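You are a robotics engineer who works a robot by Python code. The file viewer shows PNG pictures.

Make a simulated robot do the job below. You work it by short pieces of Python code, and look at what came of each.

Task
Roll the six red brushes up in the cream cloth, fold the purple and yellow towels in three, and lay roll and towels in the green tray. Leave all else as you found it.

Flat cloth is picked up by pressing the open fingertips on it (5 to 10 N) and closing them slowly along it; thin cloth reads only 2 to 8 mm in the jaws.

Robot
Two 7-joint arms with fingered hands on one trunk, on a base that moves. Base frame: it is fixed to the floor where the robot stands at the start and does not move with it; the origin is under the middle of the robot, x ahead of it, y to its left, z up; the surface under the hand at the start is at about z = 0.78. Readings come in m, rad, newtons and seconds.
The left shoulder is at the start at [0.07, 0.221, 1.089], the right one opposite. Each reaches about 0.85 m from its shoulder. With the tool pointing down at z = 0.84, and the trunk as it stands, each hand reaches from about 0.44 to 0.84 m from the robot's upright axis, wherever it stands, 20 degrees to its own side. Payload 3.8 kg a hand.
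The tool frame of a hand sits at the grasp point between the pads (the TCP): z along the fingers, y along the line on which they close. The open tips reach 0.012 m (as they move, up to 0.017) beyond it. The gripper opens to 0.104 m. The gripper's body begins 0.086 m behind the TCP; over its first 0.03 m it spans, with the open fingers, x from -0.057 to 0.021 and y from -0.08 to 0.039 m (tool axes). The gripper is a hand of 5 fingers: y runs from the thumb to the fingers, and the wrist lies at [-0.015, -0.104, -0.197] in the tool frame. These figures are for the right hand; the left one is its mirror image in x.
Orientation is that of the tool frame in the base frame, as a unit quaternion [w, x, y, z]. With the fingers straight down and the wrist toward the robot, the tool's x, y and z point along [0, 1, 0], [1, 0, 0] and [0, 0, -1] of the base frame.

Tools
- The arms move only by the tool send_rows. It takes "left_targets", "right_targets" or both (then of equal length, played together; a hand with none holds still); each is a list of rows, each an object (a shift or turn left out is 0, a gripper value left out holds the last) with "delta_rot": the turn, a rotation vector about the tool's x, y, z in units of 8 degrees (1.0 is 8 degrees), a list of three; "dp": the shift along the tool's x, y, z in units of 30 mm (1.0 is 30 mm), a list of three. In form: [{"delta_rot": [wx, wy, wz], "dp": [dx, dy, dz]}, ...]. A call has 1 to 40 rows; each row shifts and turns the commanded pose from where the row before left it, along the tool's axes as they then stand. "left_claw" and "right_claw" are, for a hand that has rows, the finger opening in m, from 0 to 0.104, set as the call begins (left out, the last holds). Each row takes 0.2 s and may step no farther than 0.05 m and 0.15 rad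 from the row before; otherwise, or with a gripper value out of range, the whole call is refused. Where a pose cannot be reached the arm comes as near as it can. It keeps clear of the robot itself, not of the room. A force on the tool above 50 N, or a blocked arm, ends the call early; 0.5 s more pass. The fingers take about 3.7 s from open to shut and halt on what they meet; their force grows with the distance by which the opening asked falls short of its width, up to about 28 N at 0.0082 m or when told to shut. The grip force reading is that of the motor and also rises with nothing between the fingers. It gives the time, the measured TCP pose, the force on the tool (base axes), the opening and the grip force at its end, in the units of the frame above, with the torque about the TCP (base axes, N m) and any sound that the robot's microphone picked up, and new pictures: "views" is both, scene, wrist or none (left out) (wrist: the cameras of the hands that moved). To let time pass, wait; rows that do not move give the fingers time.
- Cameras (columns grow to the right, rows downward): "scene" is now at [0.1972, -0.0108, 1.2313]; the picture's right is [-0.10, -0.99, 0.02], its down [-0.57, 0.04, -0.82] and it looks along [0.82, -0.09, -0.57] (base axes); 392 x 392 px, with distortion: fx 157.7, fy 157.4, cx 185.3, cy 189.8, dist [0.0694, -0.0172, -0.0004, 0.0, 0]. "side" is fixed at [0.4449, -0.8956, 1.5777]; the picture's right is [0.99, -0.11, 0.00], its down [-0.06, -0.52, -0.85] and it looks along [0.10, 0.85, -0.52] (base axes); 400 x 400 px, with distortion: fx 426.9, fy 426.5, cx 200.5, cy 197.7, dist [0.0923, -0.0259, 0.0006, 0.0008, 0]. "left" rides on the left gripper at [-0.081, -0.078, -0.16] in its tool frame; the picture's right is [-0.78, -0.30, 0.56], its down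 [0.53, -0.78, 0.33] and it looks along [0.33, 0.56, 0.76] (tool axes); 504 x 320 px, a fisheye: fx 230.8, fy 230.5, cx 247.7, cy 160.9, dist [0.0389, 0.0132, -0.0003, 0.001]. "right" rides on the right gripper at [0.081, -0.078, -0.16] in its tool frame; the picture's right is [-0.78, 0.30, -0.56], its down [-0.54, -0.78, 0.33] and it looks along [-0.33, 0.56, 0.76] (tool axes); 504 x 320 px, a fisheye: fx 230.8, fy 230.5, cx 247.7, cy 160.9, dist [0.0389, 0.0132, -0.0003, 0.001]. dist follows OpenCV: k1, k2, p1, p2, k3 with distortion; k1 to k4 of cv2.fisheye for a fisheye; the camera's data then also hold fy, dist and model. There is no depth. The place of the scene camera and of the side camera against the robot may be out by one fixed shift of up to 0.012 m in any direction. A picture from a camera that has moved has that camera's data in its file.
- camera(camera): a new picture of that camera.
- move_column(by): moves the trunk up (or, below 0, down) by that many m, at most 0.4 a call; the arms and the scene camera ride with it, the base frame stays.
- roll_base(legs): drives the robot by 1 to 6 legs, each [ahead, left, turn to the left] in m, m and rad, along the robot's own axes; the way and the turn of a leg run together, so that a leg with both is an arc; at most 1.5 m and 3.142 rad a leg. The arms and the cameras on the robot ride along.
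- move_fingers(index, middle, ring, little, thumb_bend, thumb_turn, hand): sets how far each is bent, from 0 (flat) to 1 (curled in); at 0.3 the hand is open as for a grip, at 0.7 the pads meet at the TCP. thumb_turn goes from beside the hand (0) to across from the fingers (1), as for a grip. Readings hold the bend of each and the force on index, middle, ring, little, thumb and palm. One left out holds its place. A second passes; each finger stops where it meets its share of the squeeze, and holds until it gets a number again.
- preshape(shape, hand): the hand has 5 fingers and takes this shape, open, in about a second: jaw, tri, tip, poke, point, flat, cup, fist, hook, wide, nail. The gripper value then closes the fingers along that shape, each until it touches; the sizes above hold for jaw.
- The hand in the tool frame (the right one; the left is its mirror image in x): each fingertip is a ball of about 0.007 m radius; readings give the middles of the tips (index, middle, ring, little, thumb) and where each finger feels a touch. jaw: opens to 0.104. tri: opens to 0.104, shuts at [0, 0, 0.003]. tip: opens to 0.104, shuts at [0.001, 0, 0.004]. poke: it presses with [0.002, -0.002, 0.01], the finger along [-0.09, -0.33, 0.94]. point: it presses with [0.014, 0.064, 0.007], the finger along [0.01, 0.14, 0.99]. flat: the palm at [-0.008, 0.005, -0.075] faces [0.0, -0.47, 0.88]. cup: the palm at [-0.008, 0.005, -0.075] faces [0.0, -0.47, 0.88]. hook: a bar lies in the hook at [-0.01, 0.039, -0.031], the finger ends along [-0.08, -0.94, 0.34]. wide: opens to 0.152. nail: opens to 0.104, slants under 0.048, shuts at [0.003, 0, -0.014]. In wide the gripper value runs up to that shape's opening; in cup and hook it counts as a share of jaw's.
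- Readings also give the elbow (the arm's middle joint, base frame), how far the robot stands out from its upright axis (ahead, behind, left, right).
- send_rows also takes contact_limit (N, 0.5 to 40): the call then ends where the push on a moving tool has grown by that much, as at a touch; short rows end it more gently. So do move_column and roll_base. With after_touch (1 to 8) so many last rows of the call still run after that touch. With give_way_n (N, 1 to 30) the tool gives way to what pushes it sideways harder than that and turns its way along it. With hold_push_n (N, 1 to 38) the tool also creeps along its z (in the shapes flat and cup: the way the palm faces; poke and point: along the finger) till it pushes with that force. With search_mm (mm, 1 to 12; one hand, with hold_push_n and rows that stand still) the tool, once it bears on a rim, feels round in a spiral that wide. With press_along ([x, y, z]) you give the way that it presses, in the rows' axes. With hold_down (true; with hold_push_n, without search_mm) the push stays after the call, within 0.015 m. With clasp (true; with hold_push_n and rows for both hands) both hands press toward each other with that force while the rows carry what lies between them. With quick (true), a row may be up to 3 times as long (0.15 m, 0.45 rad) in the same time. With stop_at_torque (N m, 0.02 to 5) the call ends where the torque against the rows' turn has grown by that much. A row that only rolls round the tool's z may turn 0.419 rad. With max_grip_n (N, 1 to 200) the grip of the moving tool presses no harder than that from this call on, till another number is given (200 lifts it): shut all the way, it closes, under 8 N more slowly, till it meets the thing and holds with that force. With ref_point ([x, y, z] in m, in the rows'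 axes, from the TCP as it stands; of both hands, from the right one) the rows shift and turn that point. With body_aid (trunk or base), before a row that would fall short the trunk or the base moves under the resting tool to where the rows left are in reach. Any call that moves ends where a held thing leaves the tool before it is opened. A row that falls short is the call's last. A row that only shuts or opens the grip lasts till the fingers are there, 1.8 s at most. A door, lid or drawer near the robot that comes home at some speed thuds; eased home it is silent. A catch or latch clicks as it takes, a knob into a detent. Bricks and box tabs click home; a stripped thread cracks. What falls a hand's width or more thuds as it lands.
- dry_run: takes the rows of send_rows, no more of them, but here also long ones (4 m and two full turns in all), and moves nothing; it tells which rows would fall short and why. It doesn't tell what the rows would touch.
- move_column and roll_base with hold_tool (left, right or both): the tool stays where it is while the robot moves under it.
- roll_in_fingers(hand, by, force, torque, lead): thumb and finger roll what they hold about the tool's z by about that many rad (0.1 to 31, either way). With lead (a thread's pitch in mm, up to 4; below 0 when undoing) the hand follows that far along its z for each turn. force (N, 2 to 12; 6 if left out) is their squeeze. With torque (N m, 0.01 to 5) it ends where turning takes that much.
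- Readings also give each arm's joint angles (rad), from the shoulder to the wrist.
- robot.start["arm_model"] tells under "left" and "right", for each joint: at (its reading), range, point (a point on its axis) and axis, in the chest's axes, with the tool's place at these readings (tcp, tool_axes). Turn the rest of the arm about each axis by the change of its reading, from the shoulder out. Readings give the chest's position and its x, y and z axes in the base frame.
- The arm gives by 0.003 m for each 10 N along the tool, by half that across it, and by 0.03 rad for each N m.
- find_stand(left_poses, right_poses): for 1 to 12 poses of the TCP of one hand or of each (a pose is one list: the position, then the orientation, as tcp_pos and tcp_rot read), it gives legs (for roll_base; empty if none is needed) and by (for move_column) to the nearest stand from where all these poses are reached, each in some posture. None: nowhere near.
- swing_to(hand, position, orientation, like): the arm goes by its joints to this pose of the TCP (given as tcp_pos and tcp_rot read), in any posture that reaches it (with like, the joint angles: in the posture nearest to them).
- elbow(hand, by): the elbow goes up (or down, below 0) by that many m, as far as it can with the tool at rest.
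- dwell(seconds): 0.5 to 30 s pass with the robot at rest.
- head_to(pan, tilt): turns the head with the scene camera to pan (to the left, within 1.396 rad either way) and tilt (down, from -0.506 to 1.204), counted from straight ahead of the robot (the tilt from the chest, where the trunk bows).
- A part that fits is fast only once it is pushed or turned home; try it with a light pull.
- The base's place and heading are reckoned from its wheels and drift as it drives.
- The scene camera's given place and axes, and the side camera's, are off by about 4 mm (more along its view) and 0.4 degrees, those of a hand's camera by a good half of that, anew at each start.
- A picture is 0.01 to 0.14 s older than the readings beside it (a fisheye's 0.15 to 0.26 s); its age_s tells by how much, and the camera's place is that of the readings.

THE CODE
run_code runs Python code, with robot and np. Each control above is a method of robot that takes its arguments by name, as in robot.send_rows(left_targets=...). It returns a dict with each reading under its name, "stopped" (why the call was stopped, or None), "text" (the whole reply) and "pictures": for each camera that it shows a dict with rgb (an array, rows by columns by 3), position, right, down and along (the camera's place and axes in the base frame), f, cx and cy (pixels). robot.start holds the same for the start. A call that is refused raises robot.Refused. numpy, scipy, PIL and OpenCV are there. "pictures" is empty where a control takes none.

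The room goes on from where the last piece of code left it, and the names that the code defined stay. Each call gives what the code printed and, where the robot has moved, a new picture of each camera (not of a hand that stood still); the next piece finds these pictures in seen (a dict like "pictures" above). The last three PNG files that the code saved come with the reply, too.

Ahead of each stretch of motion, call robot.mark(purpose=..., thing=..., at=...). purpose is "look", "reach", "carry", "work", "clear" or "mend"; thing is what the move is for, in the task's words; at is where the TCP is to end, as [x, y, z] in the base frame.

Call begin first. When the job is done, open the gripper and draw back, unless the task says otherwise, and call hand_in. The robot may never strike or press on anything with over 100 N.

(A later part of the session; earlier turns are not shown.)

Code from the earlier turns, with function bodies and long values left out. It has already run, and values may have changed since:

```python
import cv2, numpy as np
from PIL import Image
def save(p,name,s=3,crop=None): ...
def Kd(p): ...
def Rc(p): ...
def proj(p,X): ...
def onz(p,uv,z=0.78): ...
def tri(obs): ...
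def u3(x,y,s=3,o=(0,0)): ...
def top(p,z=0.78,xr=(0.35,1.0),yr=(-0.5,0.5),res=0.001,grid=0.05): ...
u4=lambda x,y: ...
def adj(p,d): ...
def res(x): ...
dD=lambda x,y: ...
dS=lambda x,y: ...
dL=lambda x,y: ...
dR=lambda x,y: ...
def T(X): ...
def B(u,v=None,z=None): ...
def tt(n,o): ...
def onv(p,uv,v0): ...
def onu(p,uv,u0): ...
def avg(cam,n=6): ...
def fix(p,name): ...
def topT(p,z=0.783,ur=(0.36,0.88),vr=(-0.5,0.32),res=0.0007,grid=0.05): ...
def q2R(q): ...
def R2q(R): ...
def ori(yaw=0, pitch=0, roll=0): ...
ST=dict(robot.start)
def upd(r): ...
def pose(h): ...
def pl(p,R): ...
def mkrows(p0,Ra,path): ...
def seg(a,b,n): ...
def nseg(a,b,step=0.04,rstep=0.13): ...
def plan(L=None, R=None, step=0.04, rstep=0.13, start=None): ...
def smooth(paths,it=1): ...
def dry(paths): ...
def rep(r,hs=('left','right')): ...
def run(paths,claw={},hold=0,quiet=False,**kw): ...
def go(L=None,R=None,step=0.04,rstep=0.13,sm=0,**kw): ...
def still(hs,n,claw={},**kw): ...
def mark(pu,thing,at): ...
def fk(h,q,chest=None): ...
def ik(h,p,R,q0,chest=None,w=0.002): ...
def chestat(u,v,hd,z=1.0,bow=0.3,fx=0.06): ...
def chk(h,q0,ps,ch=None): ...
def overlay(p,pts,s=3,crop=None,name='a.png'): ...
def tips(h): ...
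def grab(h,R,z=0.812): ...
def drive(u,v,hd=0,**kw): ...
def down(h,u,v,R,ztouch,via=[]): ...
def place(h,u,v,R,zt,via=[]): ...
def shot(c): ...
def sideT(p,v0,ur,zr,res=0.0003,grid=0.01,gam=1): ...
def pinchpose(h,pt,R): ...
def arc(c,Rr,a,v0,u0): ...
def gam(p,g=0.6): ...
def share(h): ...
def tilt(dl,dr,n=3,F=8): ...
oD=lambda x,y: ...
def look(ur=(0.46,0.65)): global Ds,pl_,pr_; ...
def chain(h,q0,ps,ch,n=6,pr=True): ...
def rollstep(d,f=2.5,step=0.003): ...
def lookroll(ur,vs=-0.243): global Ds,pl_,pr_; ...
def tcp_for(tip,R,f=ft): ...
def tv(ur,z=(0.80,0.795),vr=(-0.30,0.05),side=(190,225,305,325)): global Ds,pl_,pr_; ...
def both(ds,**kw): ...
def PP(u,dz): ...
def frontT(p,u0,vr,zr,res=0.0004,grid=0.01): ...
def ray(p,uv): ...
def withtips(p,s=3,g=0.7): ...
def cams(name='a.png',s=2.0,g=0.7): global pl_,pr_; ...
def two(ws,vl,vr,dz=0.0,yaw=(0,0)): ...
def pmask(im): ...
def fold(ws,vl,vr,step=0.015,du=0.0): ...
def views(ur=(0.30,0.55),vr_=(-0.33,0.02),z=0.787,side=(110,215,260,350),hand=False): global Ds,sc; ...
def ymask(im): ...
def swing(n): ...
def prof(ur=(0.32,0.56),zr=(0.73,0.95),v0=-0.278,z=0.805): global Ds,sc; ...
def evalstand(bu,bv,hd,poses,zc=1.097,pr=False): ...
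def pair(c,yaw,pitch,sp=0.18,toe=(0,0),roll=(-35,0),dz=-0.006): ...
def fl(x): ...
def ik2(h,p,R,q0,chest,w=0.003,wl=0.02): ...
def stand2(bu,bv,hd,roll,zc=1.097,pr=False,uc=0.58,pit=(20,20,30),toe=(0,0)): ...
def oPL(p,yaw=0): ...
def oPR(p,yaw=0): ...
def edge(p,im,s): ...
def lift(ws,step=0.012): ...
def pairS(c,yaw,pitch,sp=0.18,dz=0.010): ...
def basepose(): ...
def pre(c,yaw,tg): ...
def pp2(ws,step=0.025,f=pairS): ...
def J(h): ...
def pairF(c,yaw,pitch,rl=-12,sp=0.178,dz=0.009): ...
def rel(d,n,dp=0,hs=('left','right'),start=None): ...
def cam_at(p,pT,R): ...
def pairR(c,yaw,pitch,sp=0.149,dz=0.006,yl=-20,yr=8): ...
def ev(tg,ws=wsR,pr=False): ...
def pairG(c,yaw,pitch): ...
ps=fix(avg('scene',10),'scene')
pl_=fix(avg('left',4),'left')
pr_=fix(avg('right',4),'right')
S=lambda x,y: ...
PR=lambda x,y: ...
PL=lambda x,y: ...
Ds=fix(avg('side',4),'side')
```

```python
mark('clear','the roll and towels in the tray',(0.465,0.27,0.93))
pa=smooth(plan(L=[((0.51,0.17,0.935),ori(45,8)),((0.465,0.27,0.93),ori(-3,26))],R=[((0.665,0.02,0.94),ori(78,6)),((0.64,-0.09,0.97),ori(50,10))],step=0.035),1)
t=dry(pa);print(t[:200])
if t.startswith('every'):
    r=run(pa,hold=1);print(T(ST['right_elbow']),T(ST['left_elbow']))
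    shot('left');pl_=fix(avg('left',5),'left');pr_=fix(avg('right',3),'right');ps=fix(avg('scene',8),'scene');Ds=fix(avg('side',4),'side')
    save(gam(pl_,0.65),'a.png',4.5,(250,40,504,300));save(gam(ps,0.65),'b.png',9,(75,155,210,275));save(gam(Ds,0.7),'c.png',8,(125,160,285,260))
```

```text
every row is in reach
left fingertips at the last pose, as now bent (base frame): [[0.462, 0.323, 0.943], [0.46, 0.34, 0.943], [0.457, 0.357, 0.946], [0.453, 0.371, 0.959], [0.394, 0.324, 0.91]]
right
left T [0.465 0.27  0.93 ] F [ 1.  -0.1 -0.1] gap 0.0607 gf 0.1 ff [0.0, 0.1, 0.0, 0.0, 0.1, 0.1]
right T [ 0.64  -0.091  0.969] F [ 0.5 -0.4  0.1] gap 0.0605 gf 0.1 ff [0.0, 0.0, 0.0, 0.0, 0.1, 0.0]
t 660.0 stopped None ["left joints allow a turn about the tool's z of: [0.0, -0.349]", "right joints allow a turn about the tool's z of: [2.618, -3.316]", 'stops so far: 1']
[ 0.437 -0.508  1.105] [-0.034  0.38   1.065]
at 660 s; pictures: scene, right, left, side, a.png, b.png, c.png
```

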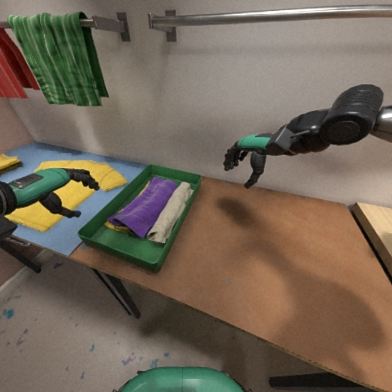

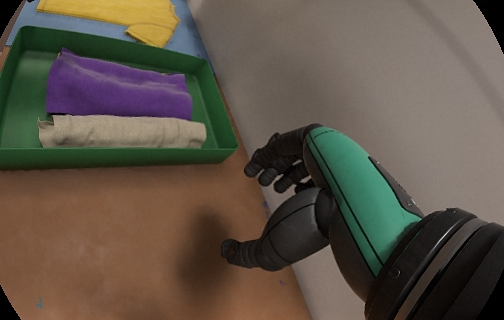

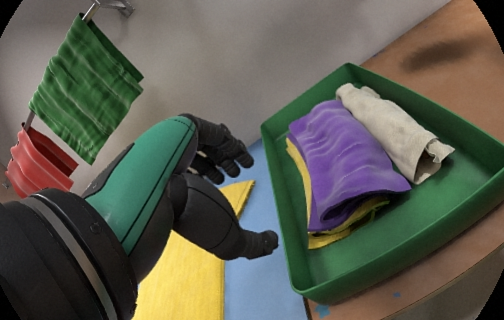

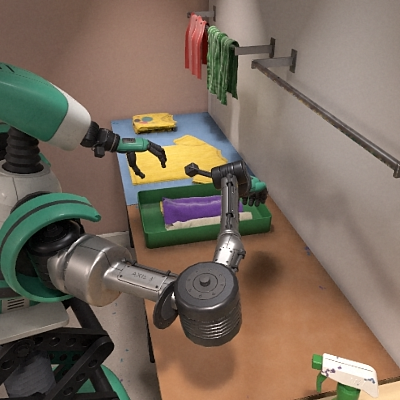

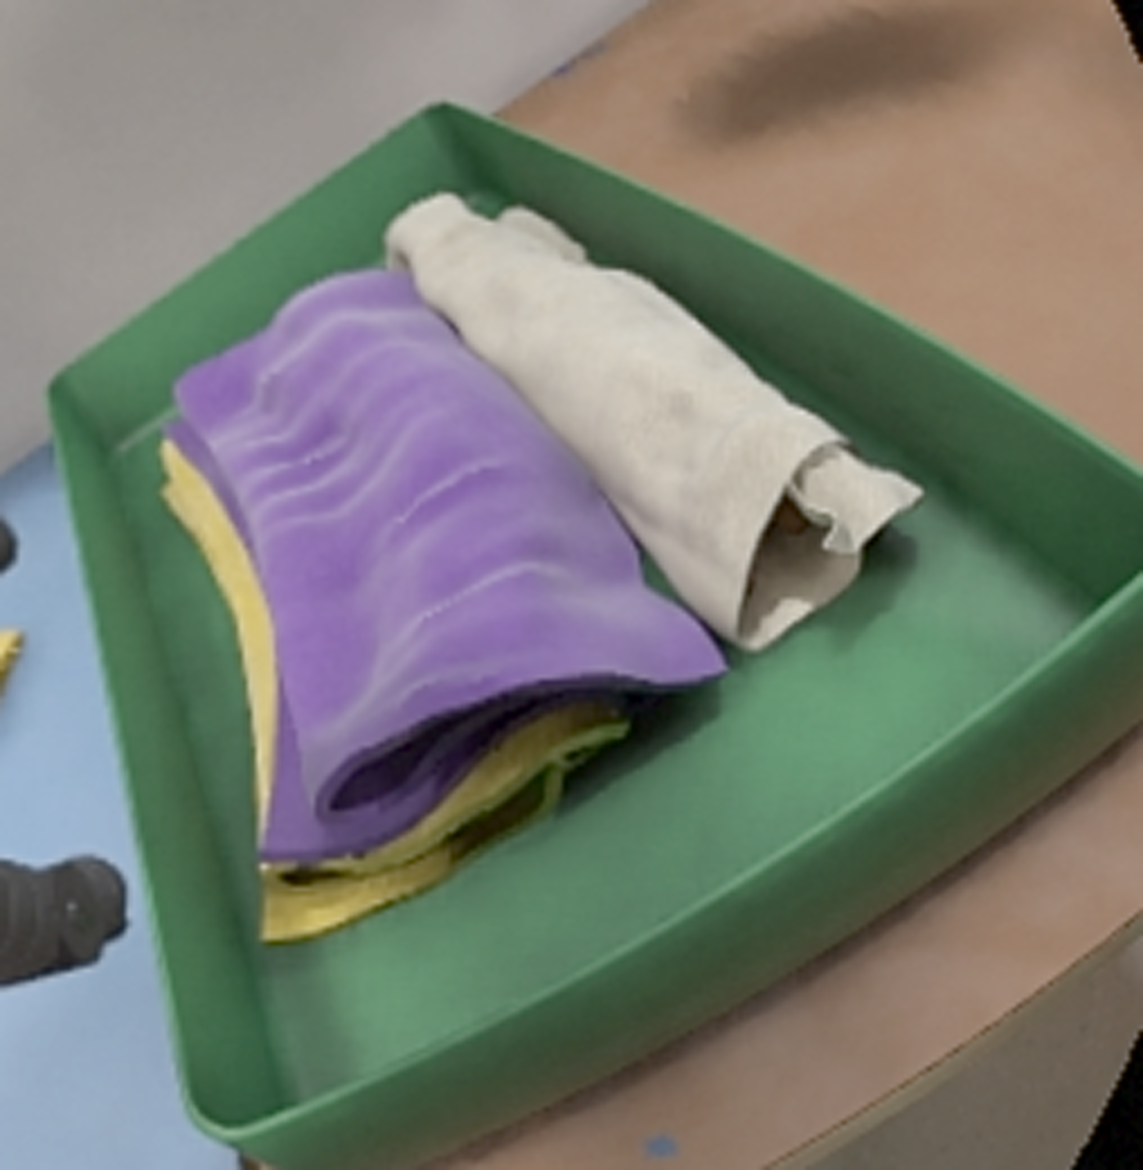

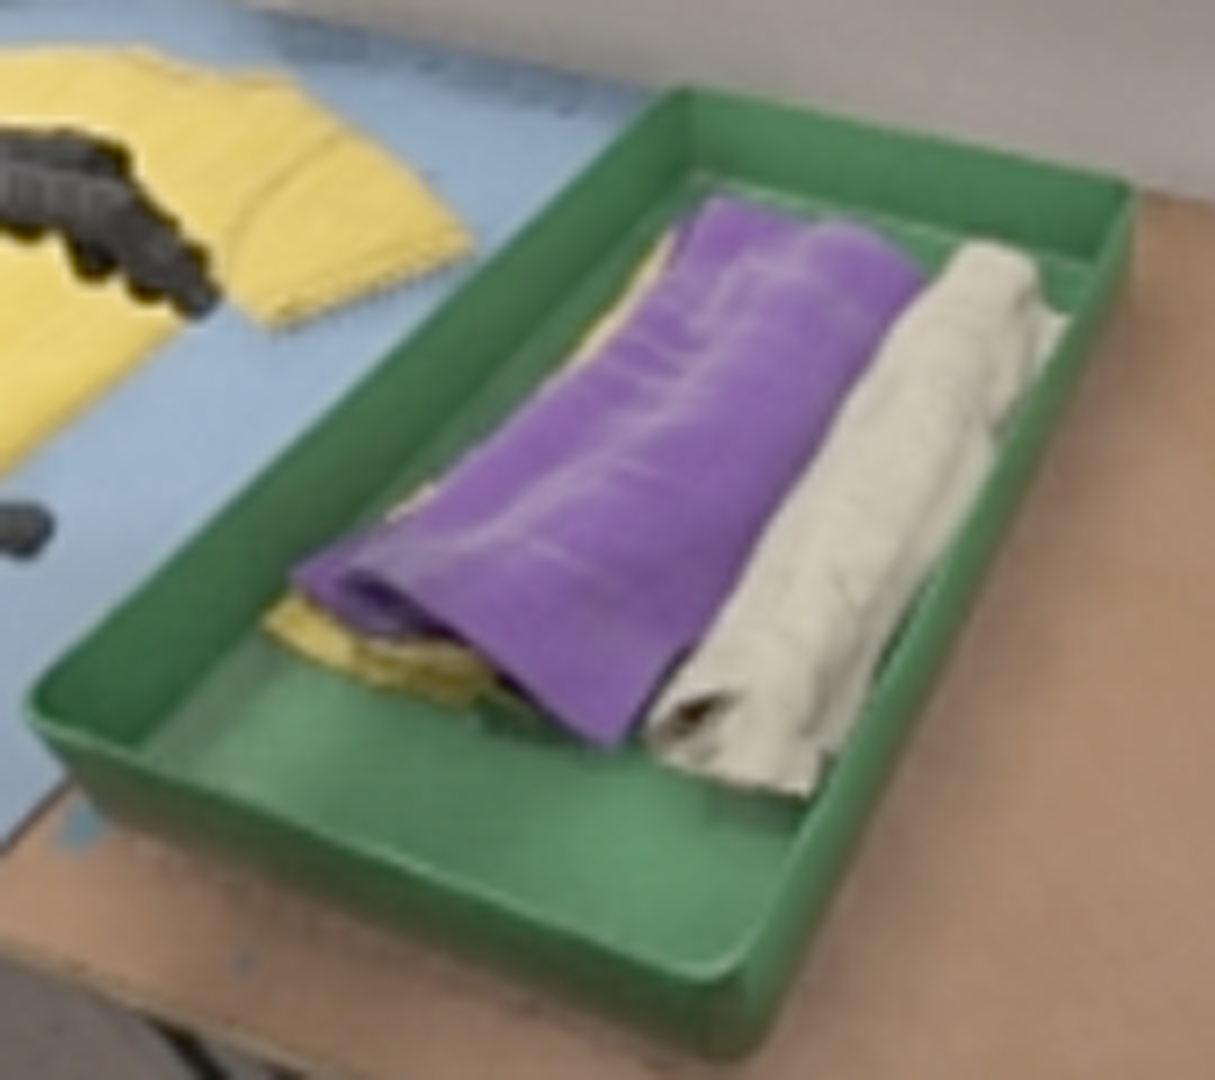

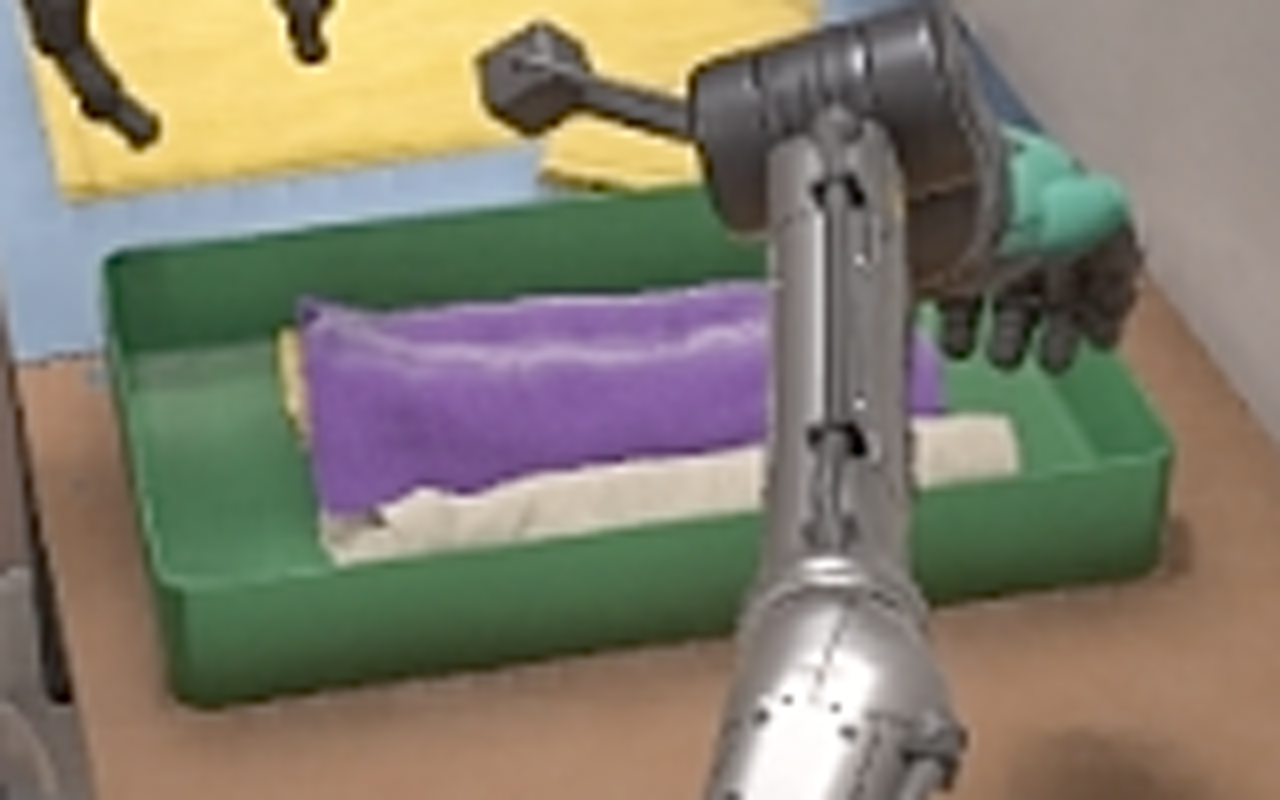

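```python
PL=lambda x,y:(250+x/4.5,40+y/4.5)
def onu(p,uv,u):
    o=T(p['position']);d=T(np.array(p['position'])+ray(p,uv))-o;return (o+d*(u-o[0])/d[0]).round(3)
print('floor pts',T(onz(pl_,PL(263,940),0.795)),T(onz(pl_,PL(530,820),0.795)))
for n,uv in [('yB end',(263,940)),('y loop bottom',(530,820)),('y loop tip',(556,775)),('y fold',(265,880)),('yT edge',(628,727)),('p bottom end',(262,860)),('p fold',(315,810)),('p top',(440,715)),('p top2',(560,678)),('p top edge',(727,668)),('roll bl',(750,648)),('roll top',(810,455)),('roll r',(920,492))]:
    print(n,onu(pl_,PL(*uv),0.482))
Image.fromarray(np.hstack([topT(gam(q,0.7),0.815,(0.42,0.80),(0.02,0.30),0.0005,0.02) for q in (pl_,ps)])).save('a.png')
save(gam(pr_,0.6),'b.png',6,(20,20,240,180))
```

```text
floor pts [0.493 0.281 0.795] [0.483 0.199 0.795]
yB end [0.482 0.275 0.811]
y loop bottom [0.482 0.199 0.797]
y loop tip [0.482 0.187 0.808]
y fold [0.482 0.262 0.833]
yT edge [0.482 0.165 0.808]
p bottom end [0.482 0.259 0.841]
p fold [0.482 0.24  0.847]
p top [0.482 0.203 0.853]
p top2 [0.482 0.175 0.84 ]
p top edge [0.482 0.135 0.804]
roll bl [0.482 0.127 0.805]
roll top [0.482 0.097 0.852]
roll r [0.482 0.067 0.814]
at 660 s; pictures: a.png, b.png
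```

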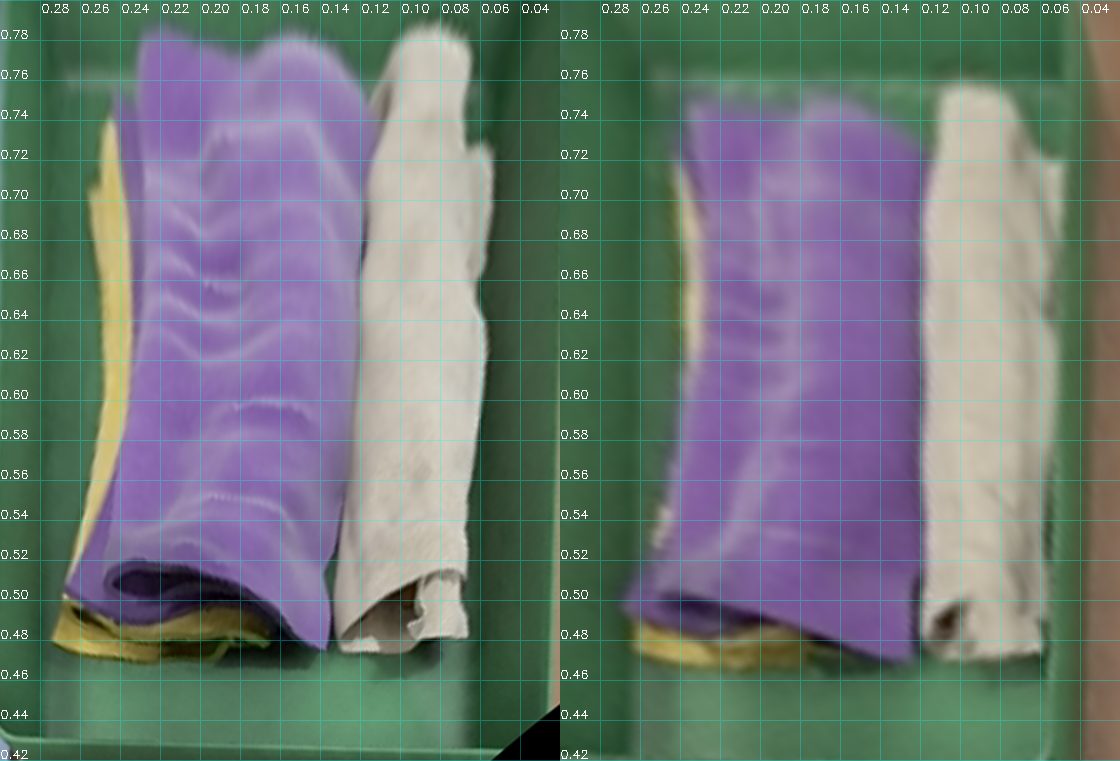

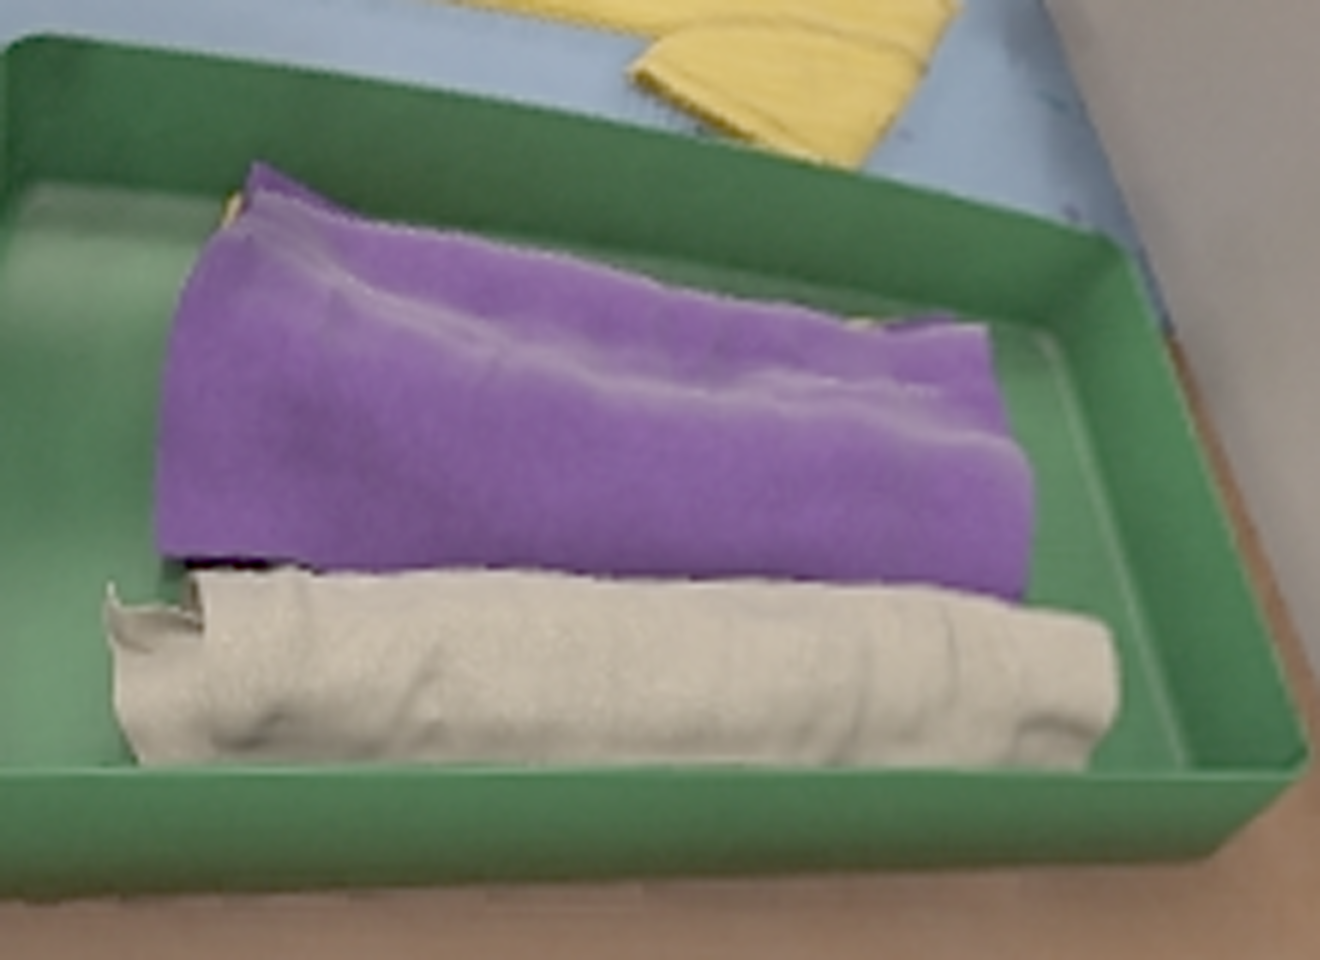

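```python
mark('clear','the roll and towels in the tray',(0.46,0.30,1.02))
pa=plan(L=[((0.46,0.30,1.02),ori(-3,26))],R=[((0.61,-0.11,1.02),ori(45,12))],step=0.014)
t=dry(pa);print(t[:200])
if t.startswith('every'):
    r=run(pa,claw={'left':0.10,'right':0.10},hold=1);print(T(ST['right_elbow']),T(ST['left_elbow']))
    ps=fix(avg('scene',6),'scene');Ds=fix(avg('side',4),'side');shot('left');pl_=fix(avg('left',3),'left')
    save(gam(ps,0.8),'a.png',2.6);save(gam(Ds,0.8),'b.png',2.6);save(gam(pl_,0.7),'c.png',2.4)
```

```text
every row is in reach
left fingertips at the last pose, as now bent (base frame): [[0.453, 0.353, 1.032], [0.452, 0.369, 1.032], [0.449, 0.385, 1.036], [0.445, 0.4, 1.049], [0.385, 0.353, 1.0]]
right 
left T [0.46 0.3  1.02] F [0.6 0.  0.1] gap 0.0955 gf 0.0 ff [0.0, 0.0, 0.0, 0.0, 0.0, 0.0]
right T [ 0.61 -0.11  1.02] F [ 0.6 -0.3  0.2] gap 0.0964 gf 0.1 ff [0.0, 0.1, 0.1, 0.1, 0.0, 0.0]
t 662.0 stopped None ["left joints allow a turn about the tool's z of: [3.316, -2.443]", "right joints allow a turn about the tool's z of: [2.443, -3.491]", 'stops so far: 1']
[ 0.416 -0.526  1.117] [-0.032  0.381  1.069]
at 662 s; pictures: scene, right, left, side, a.png, b.png, c.png
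```

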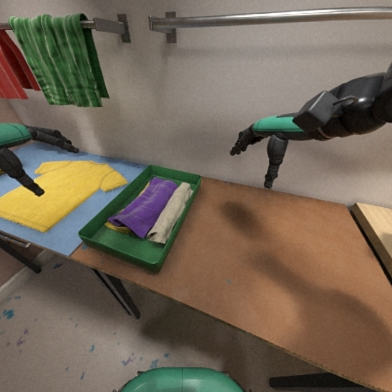

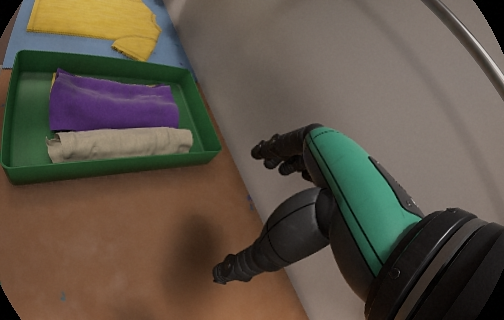

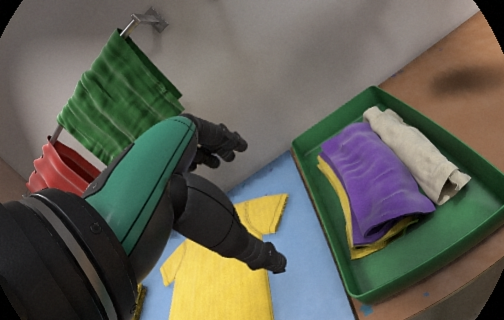

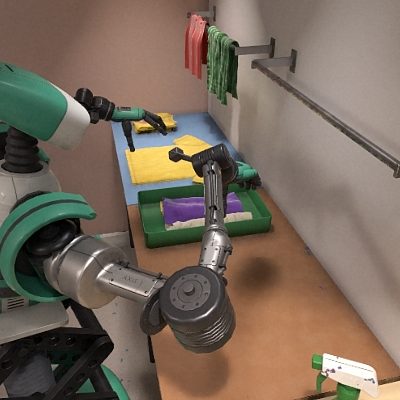

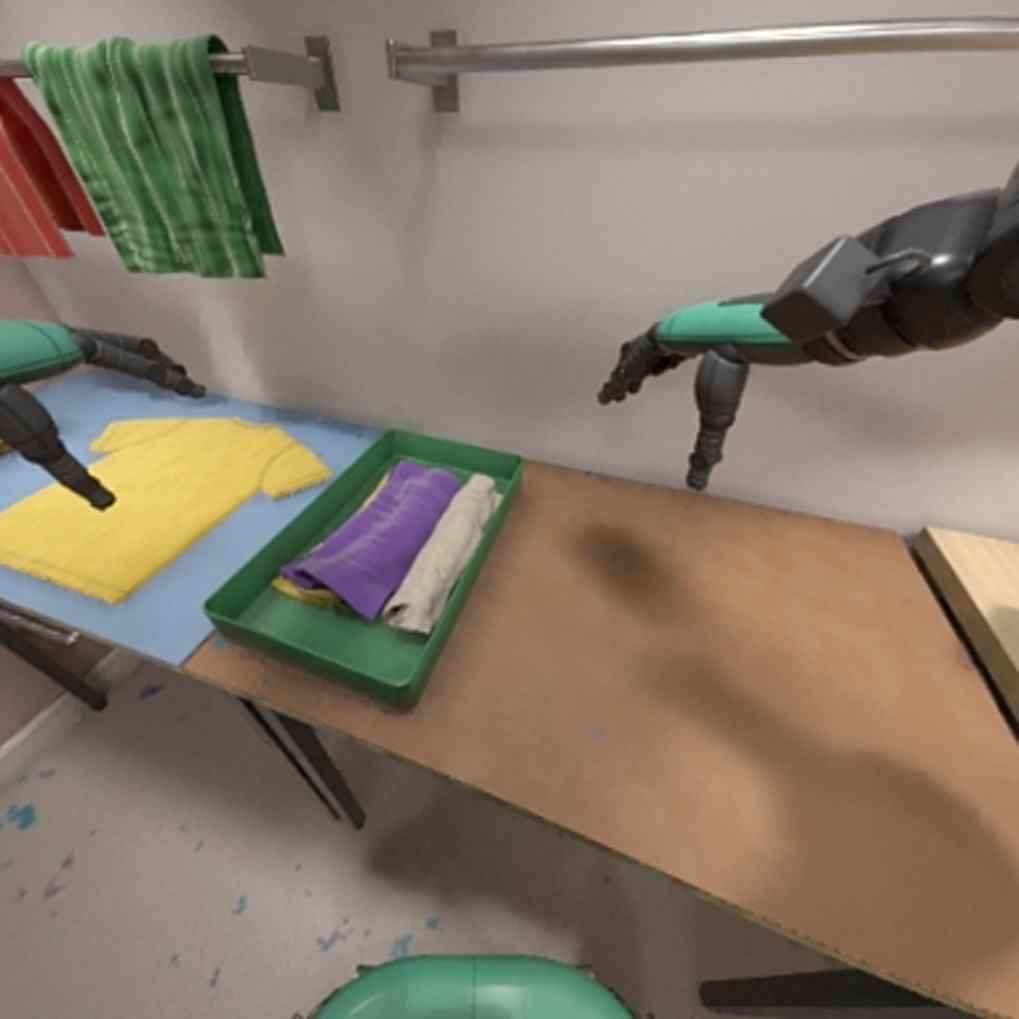

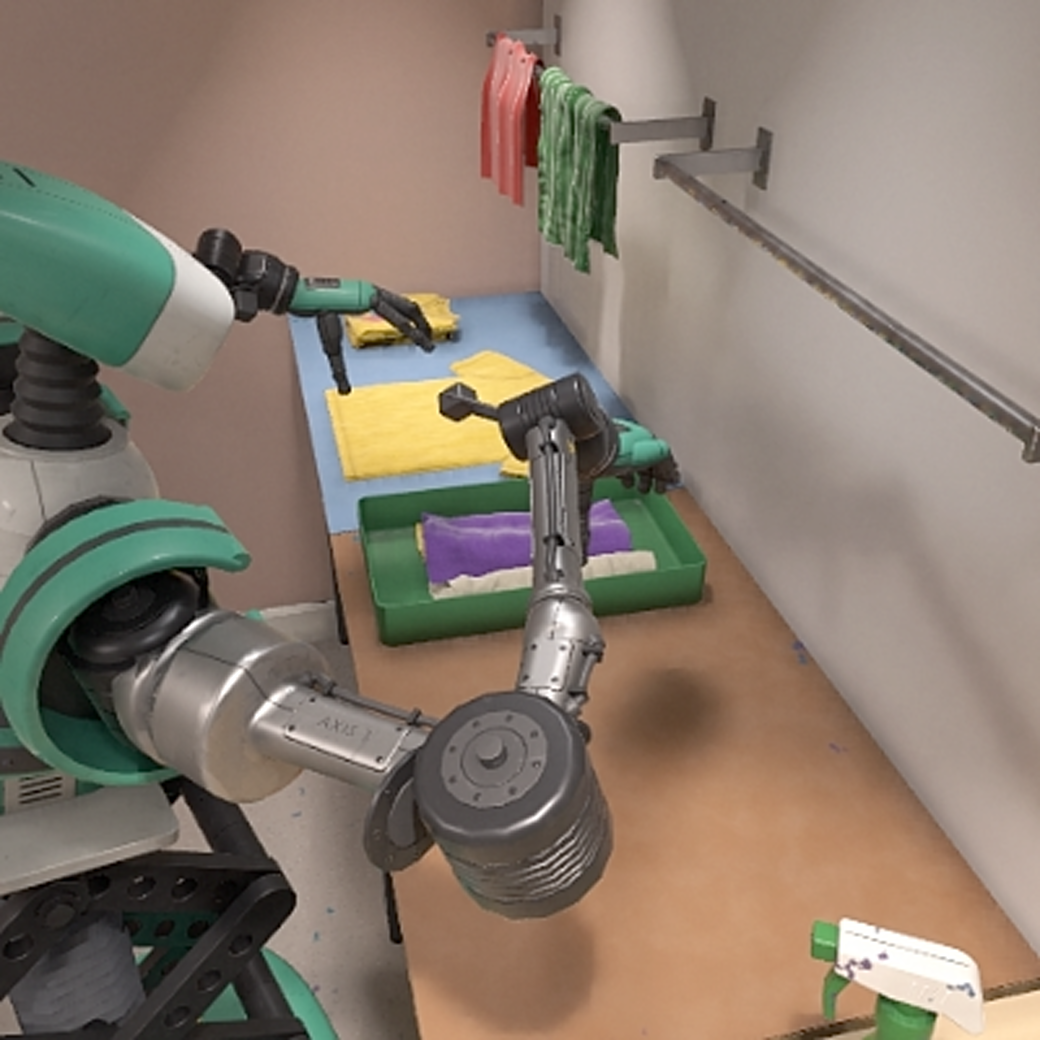

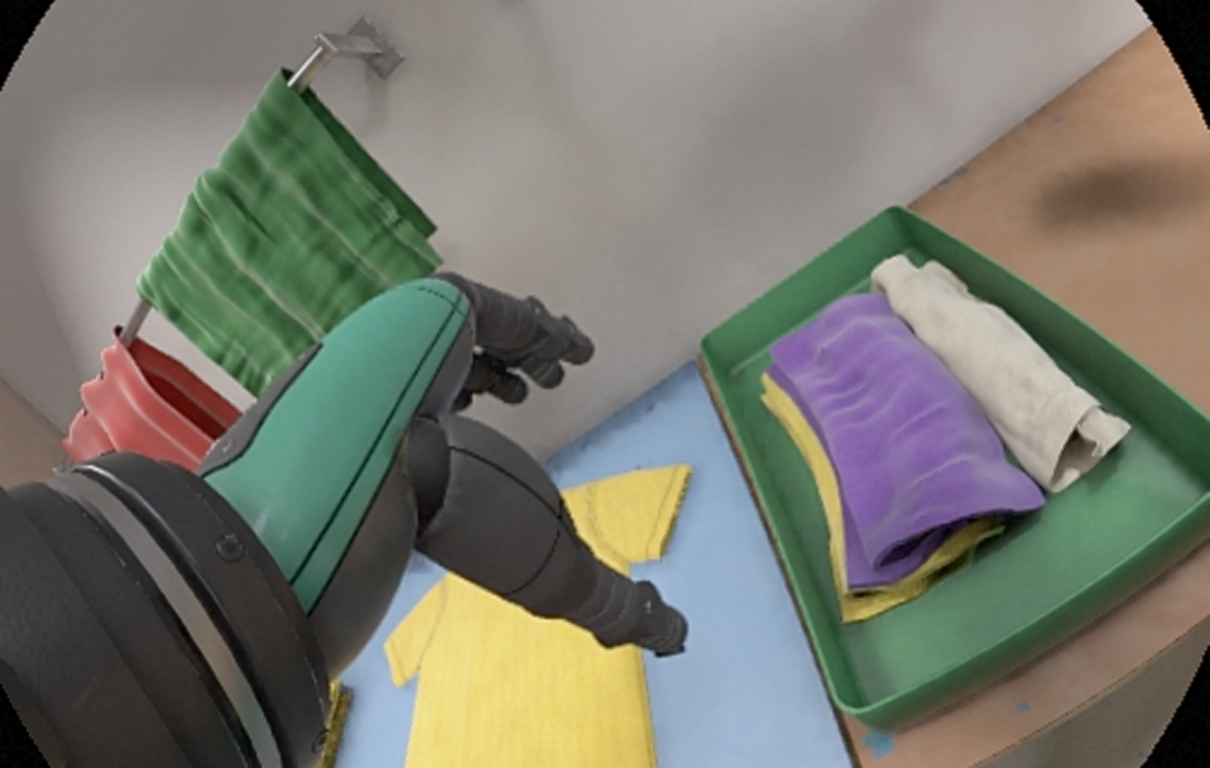

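Request:
hand_in()

```text
Handed in.
```

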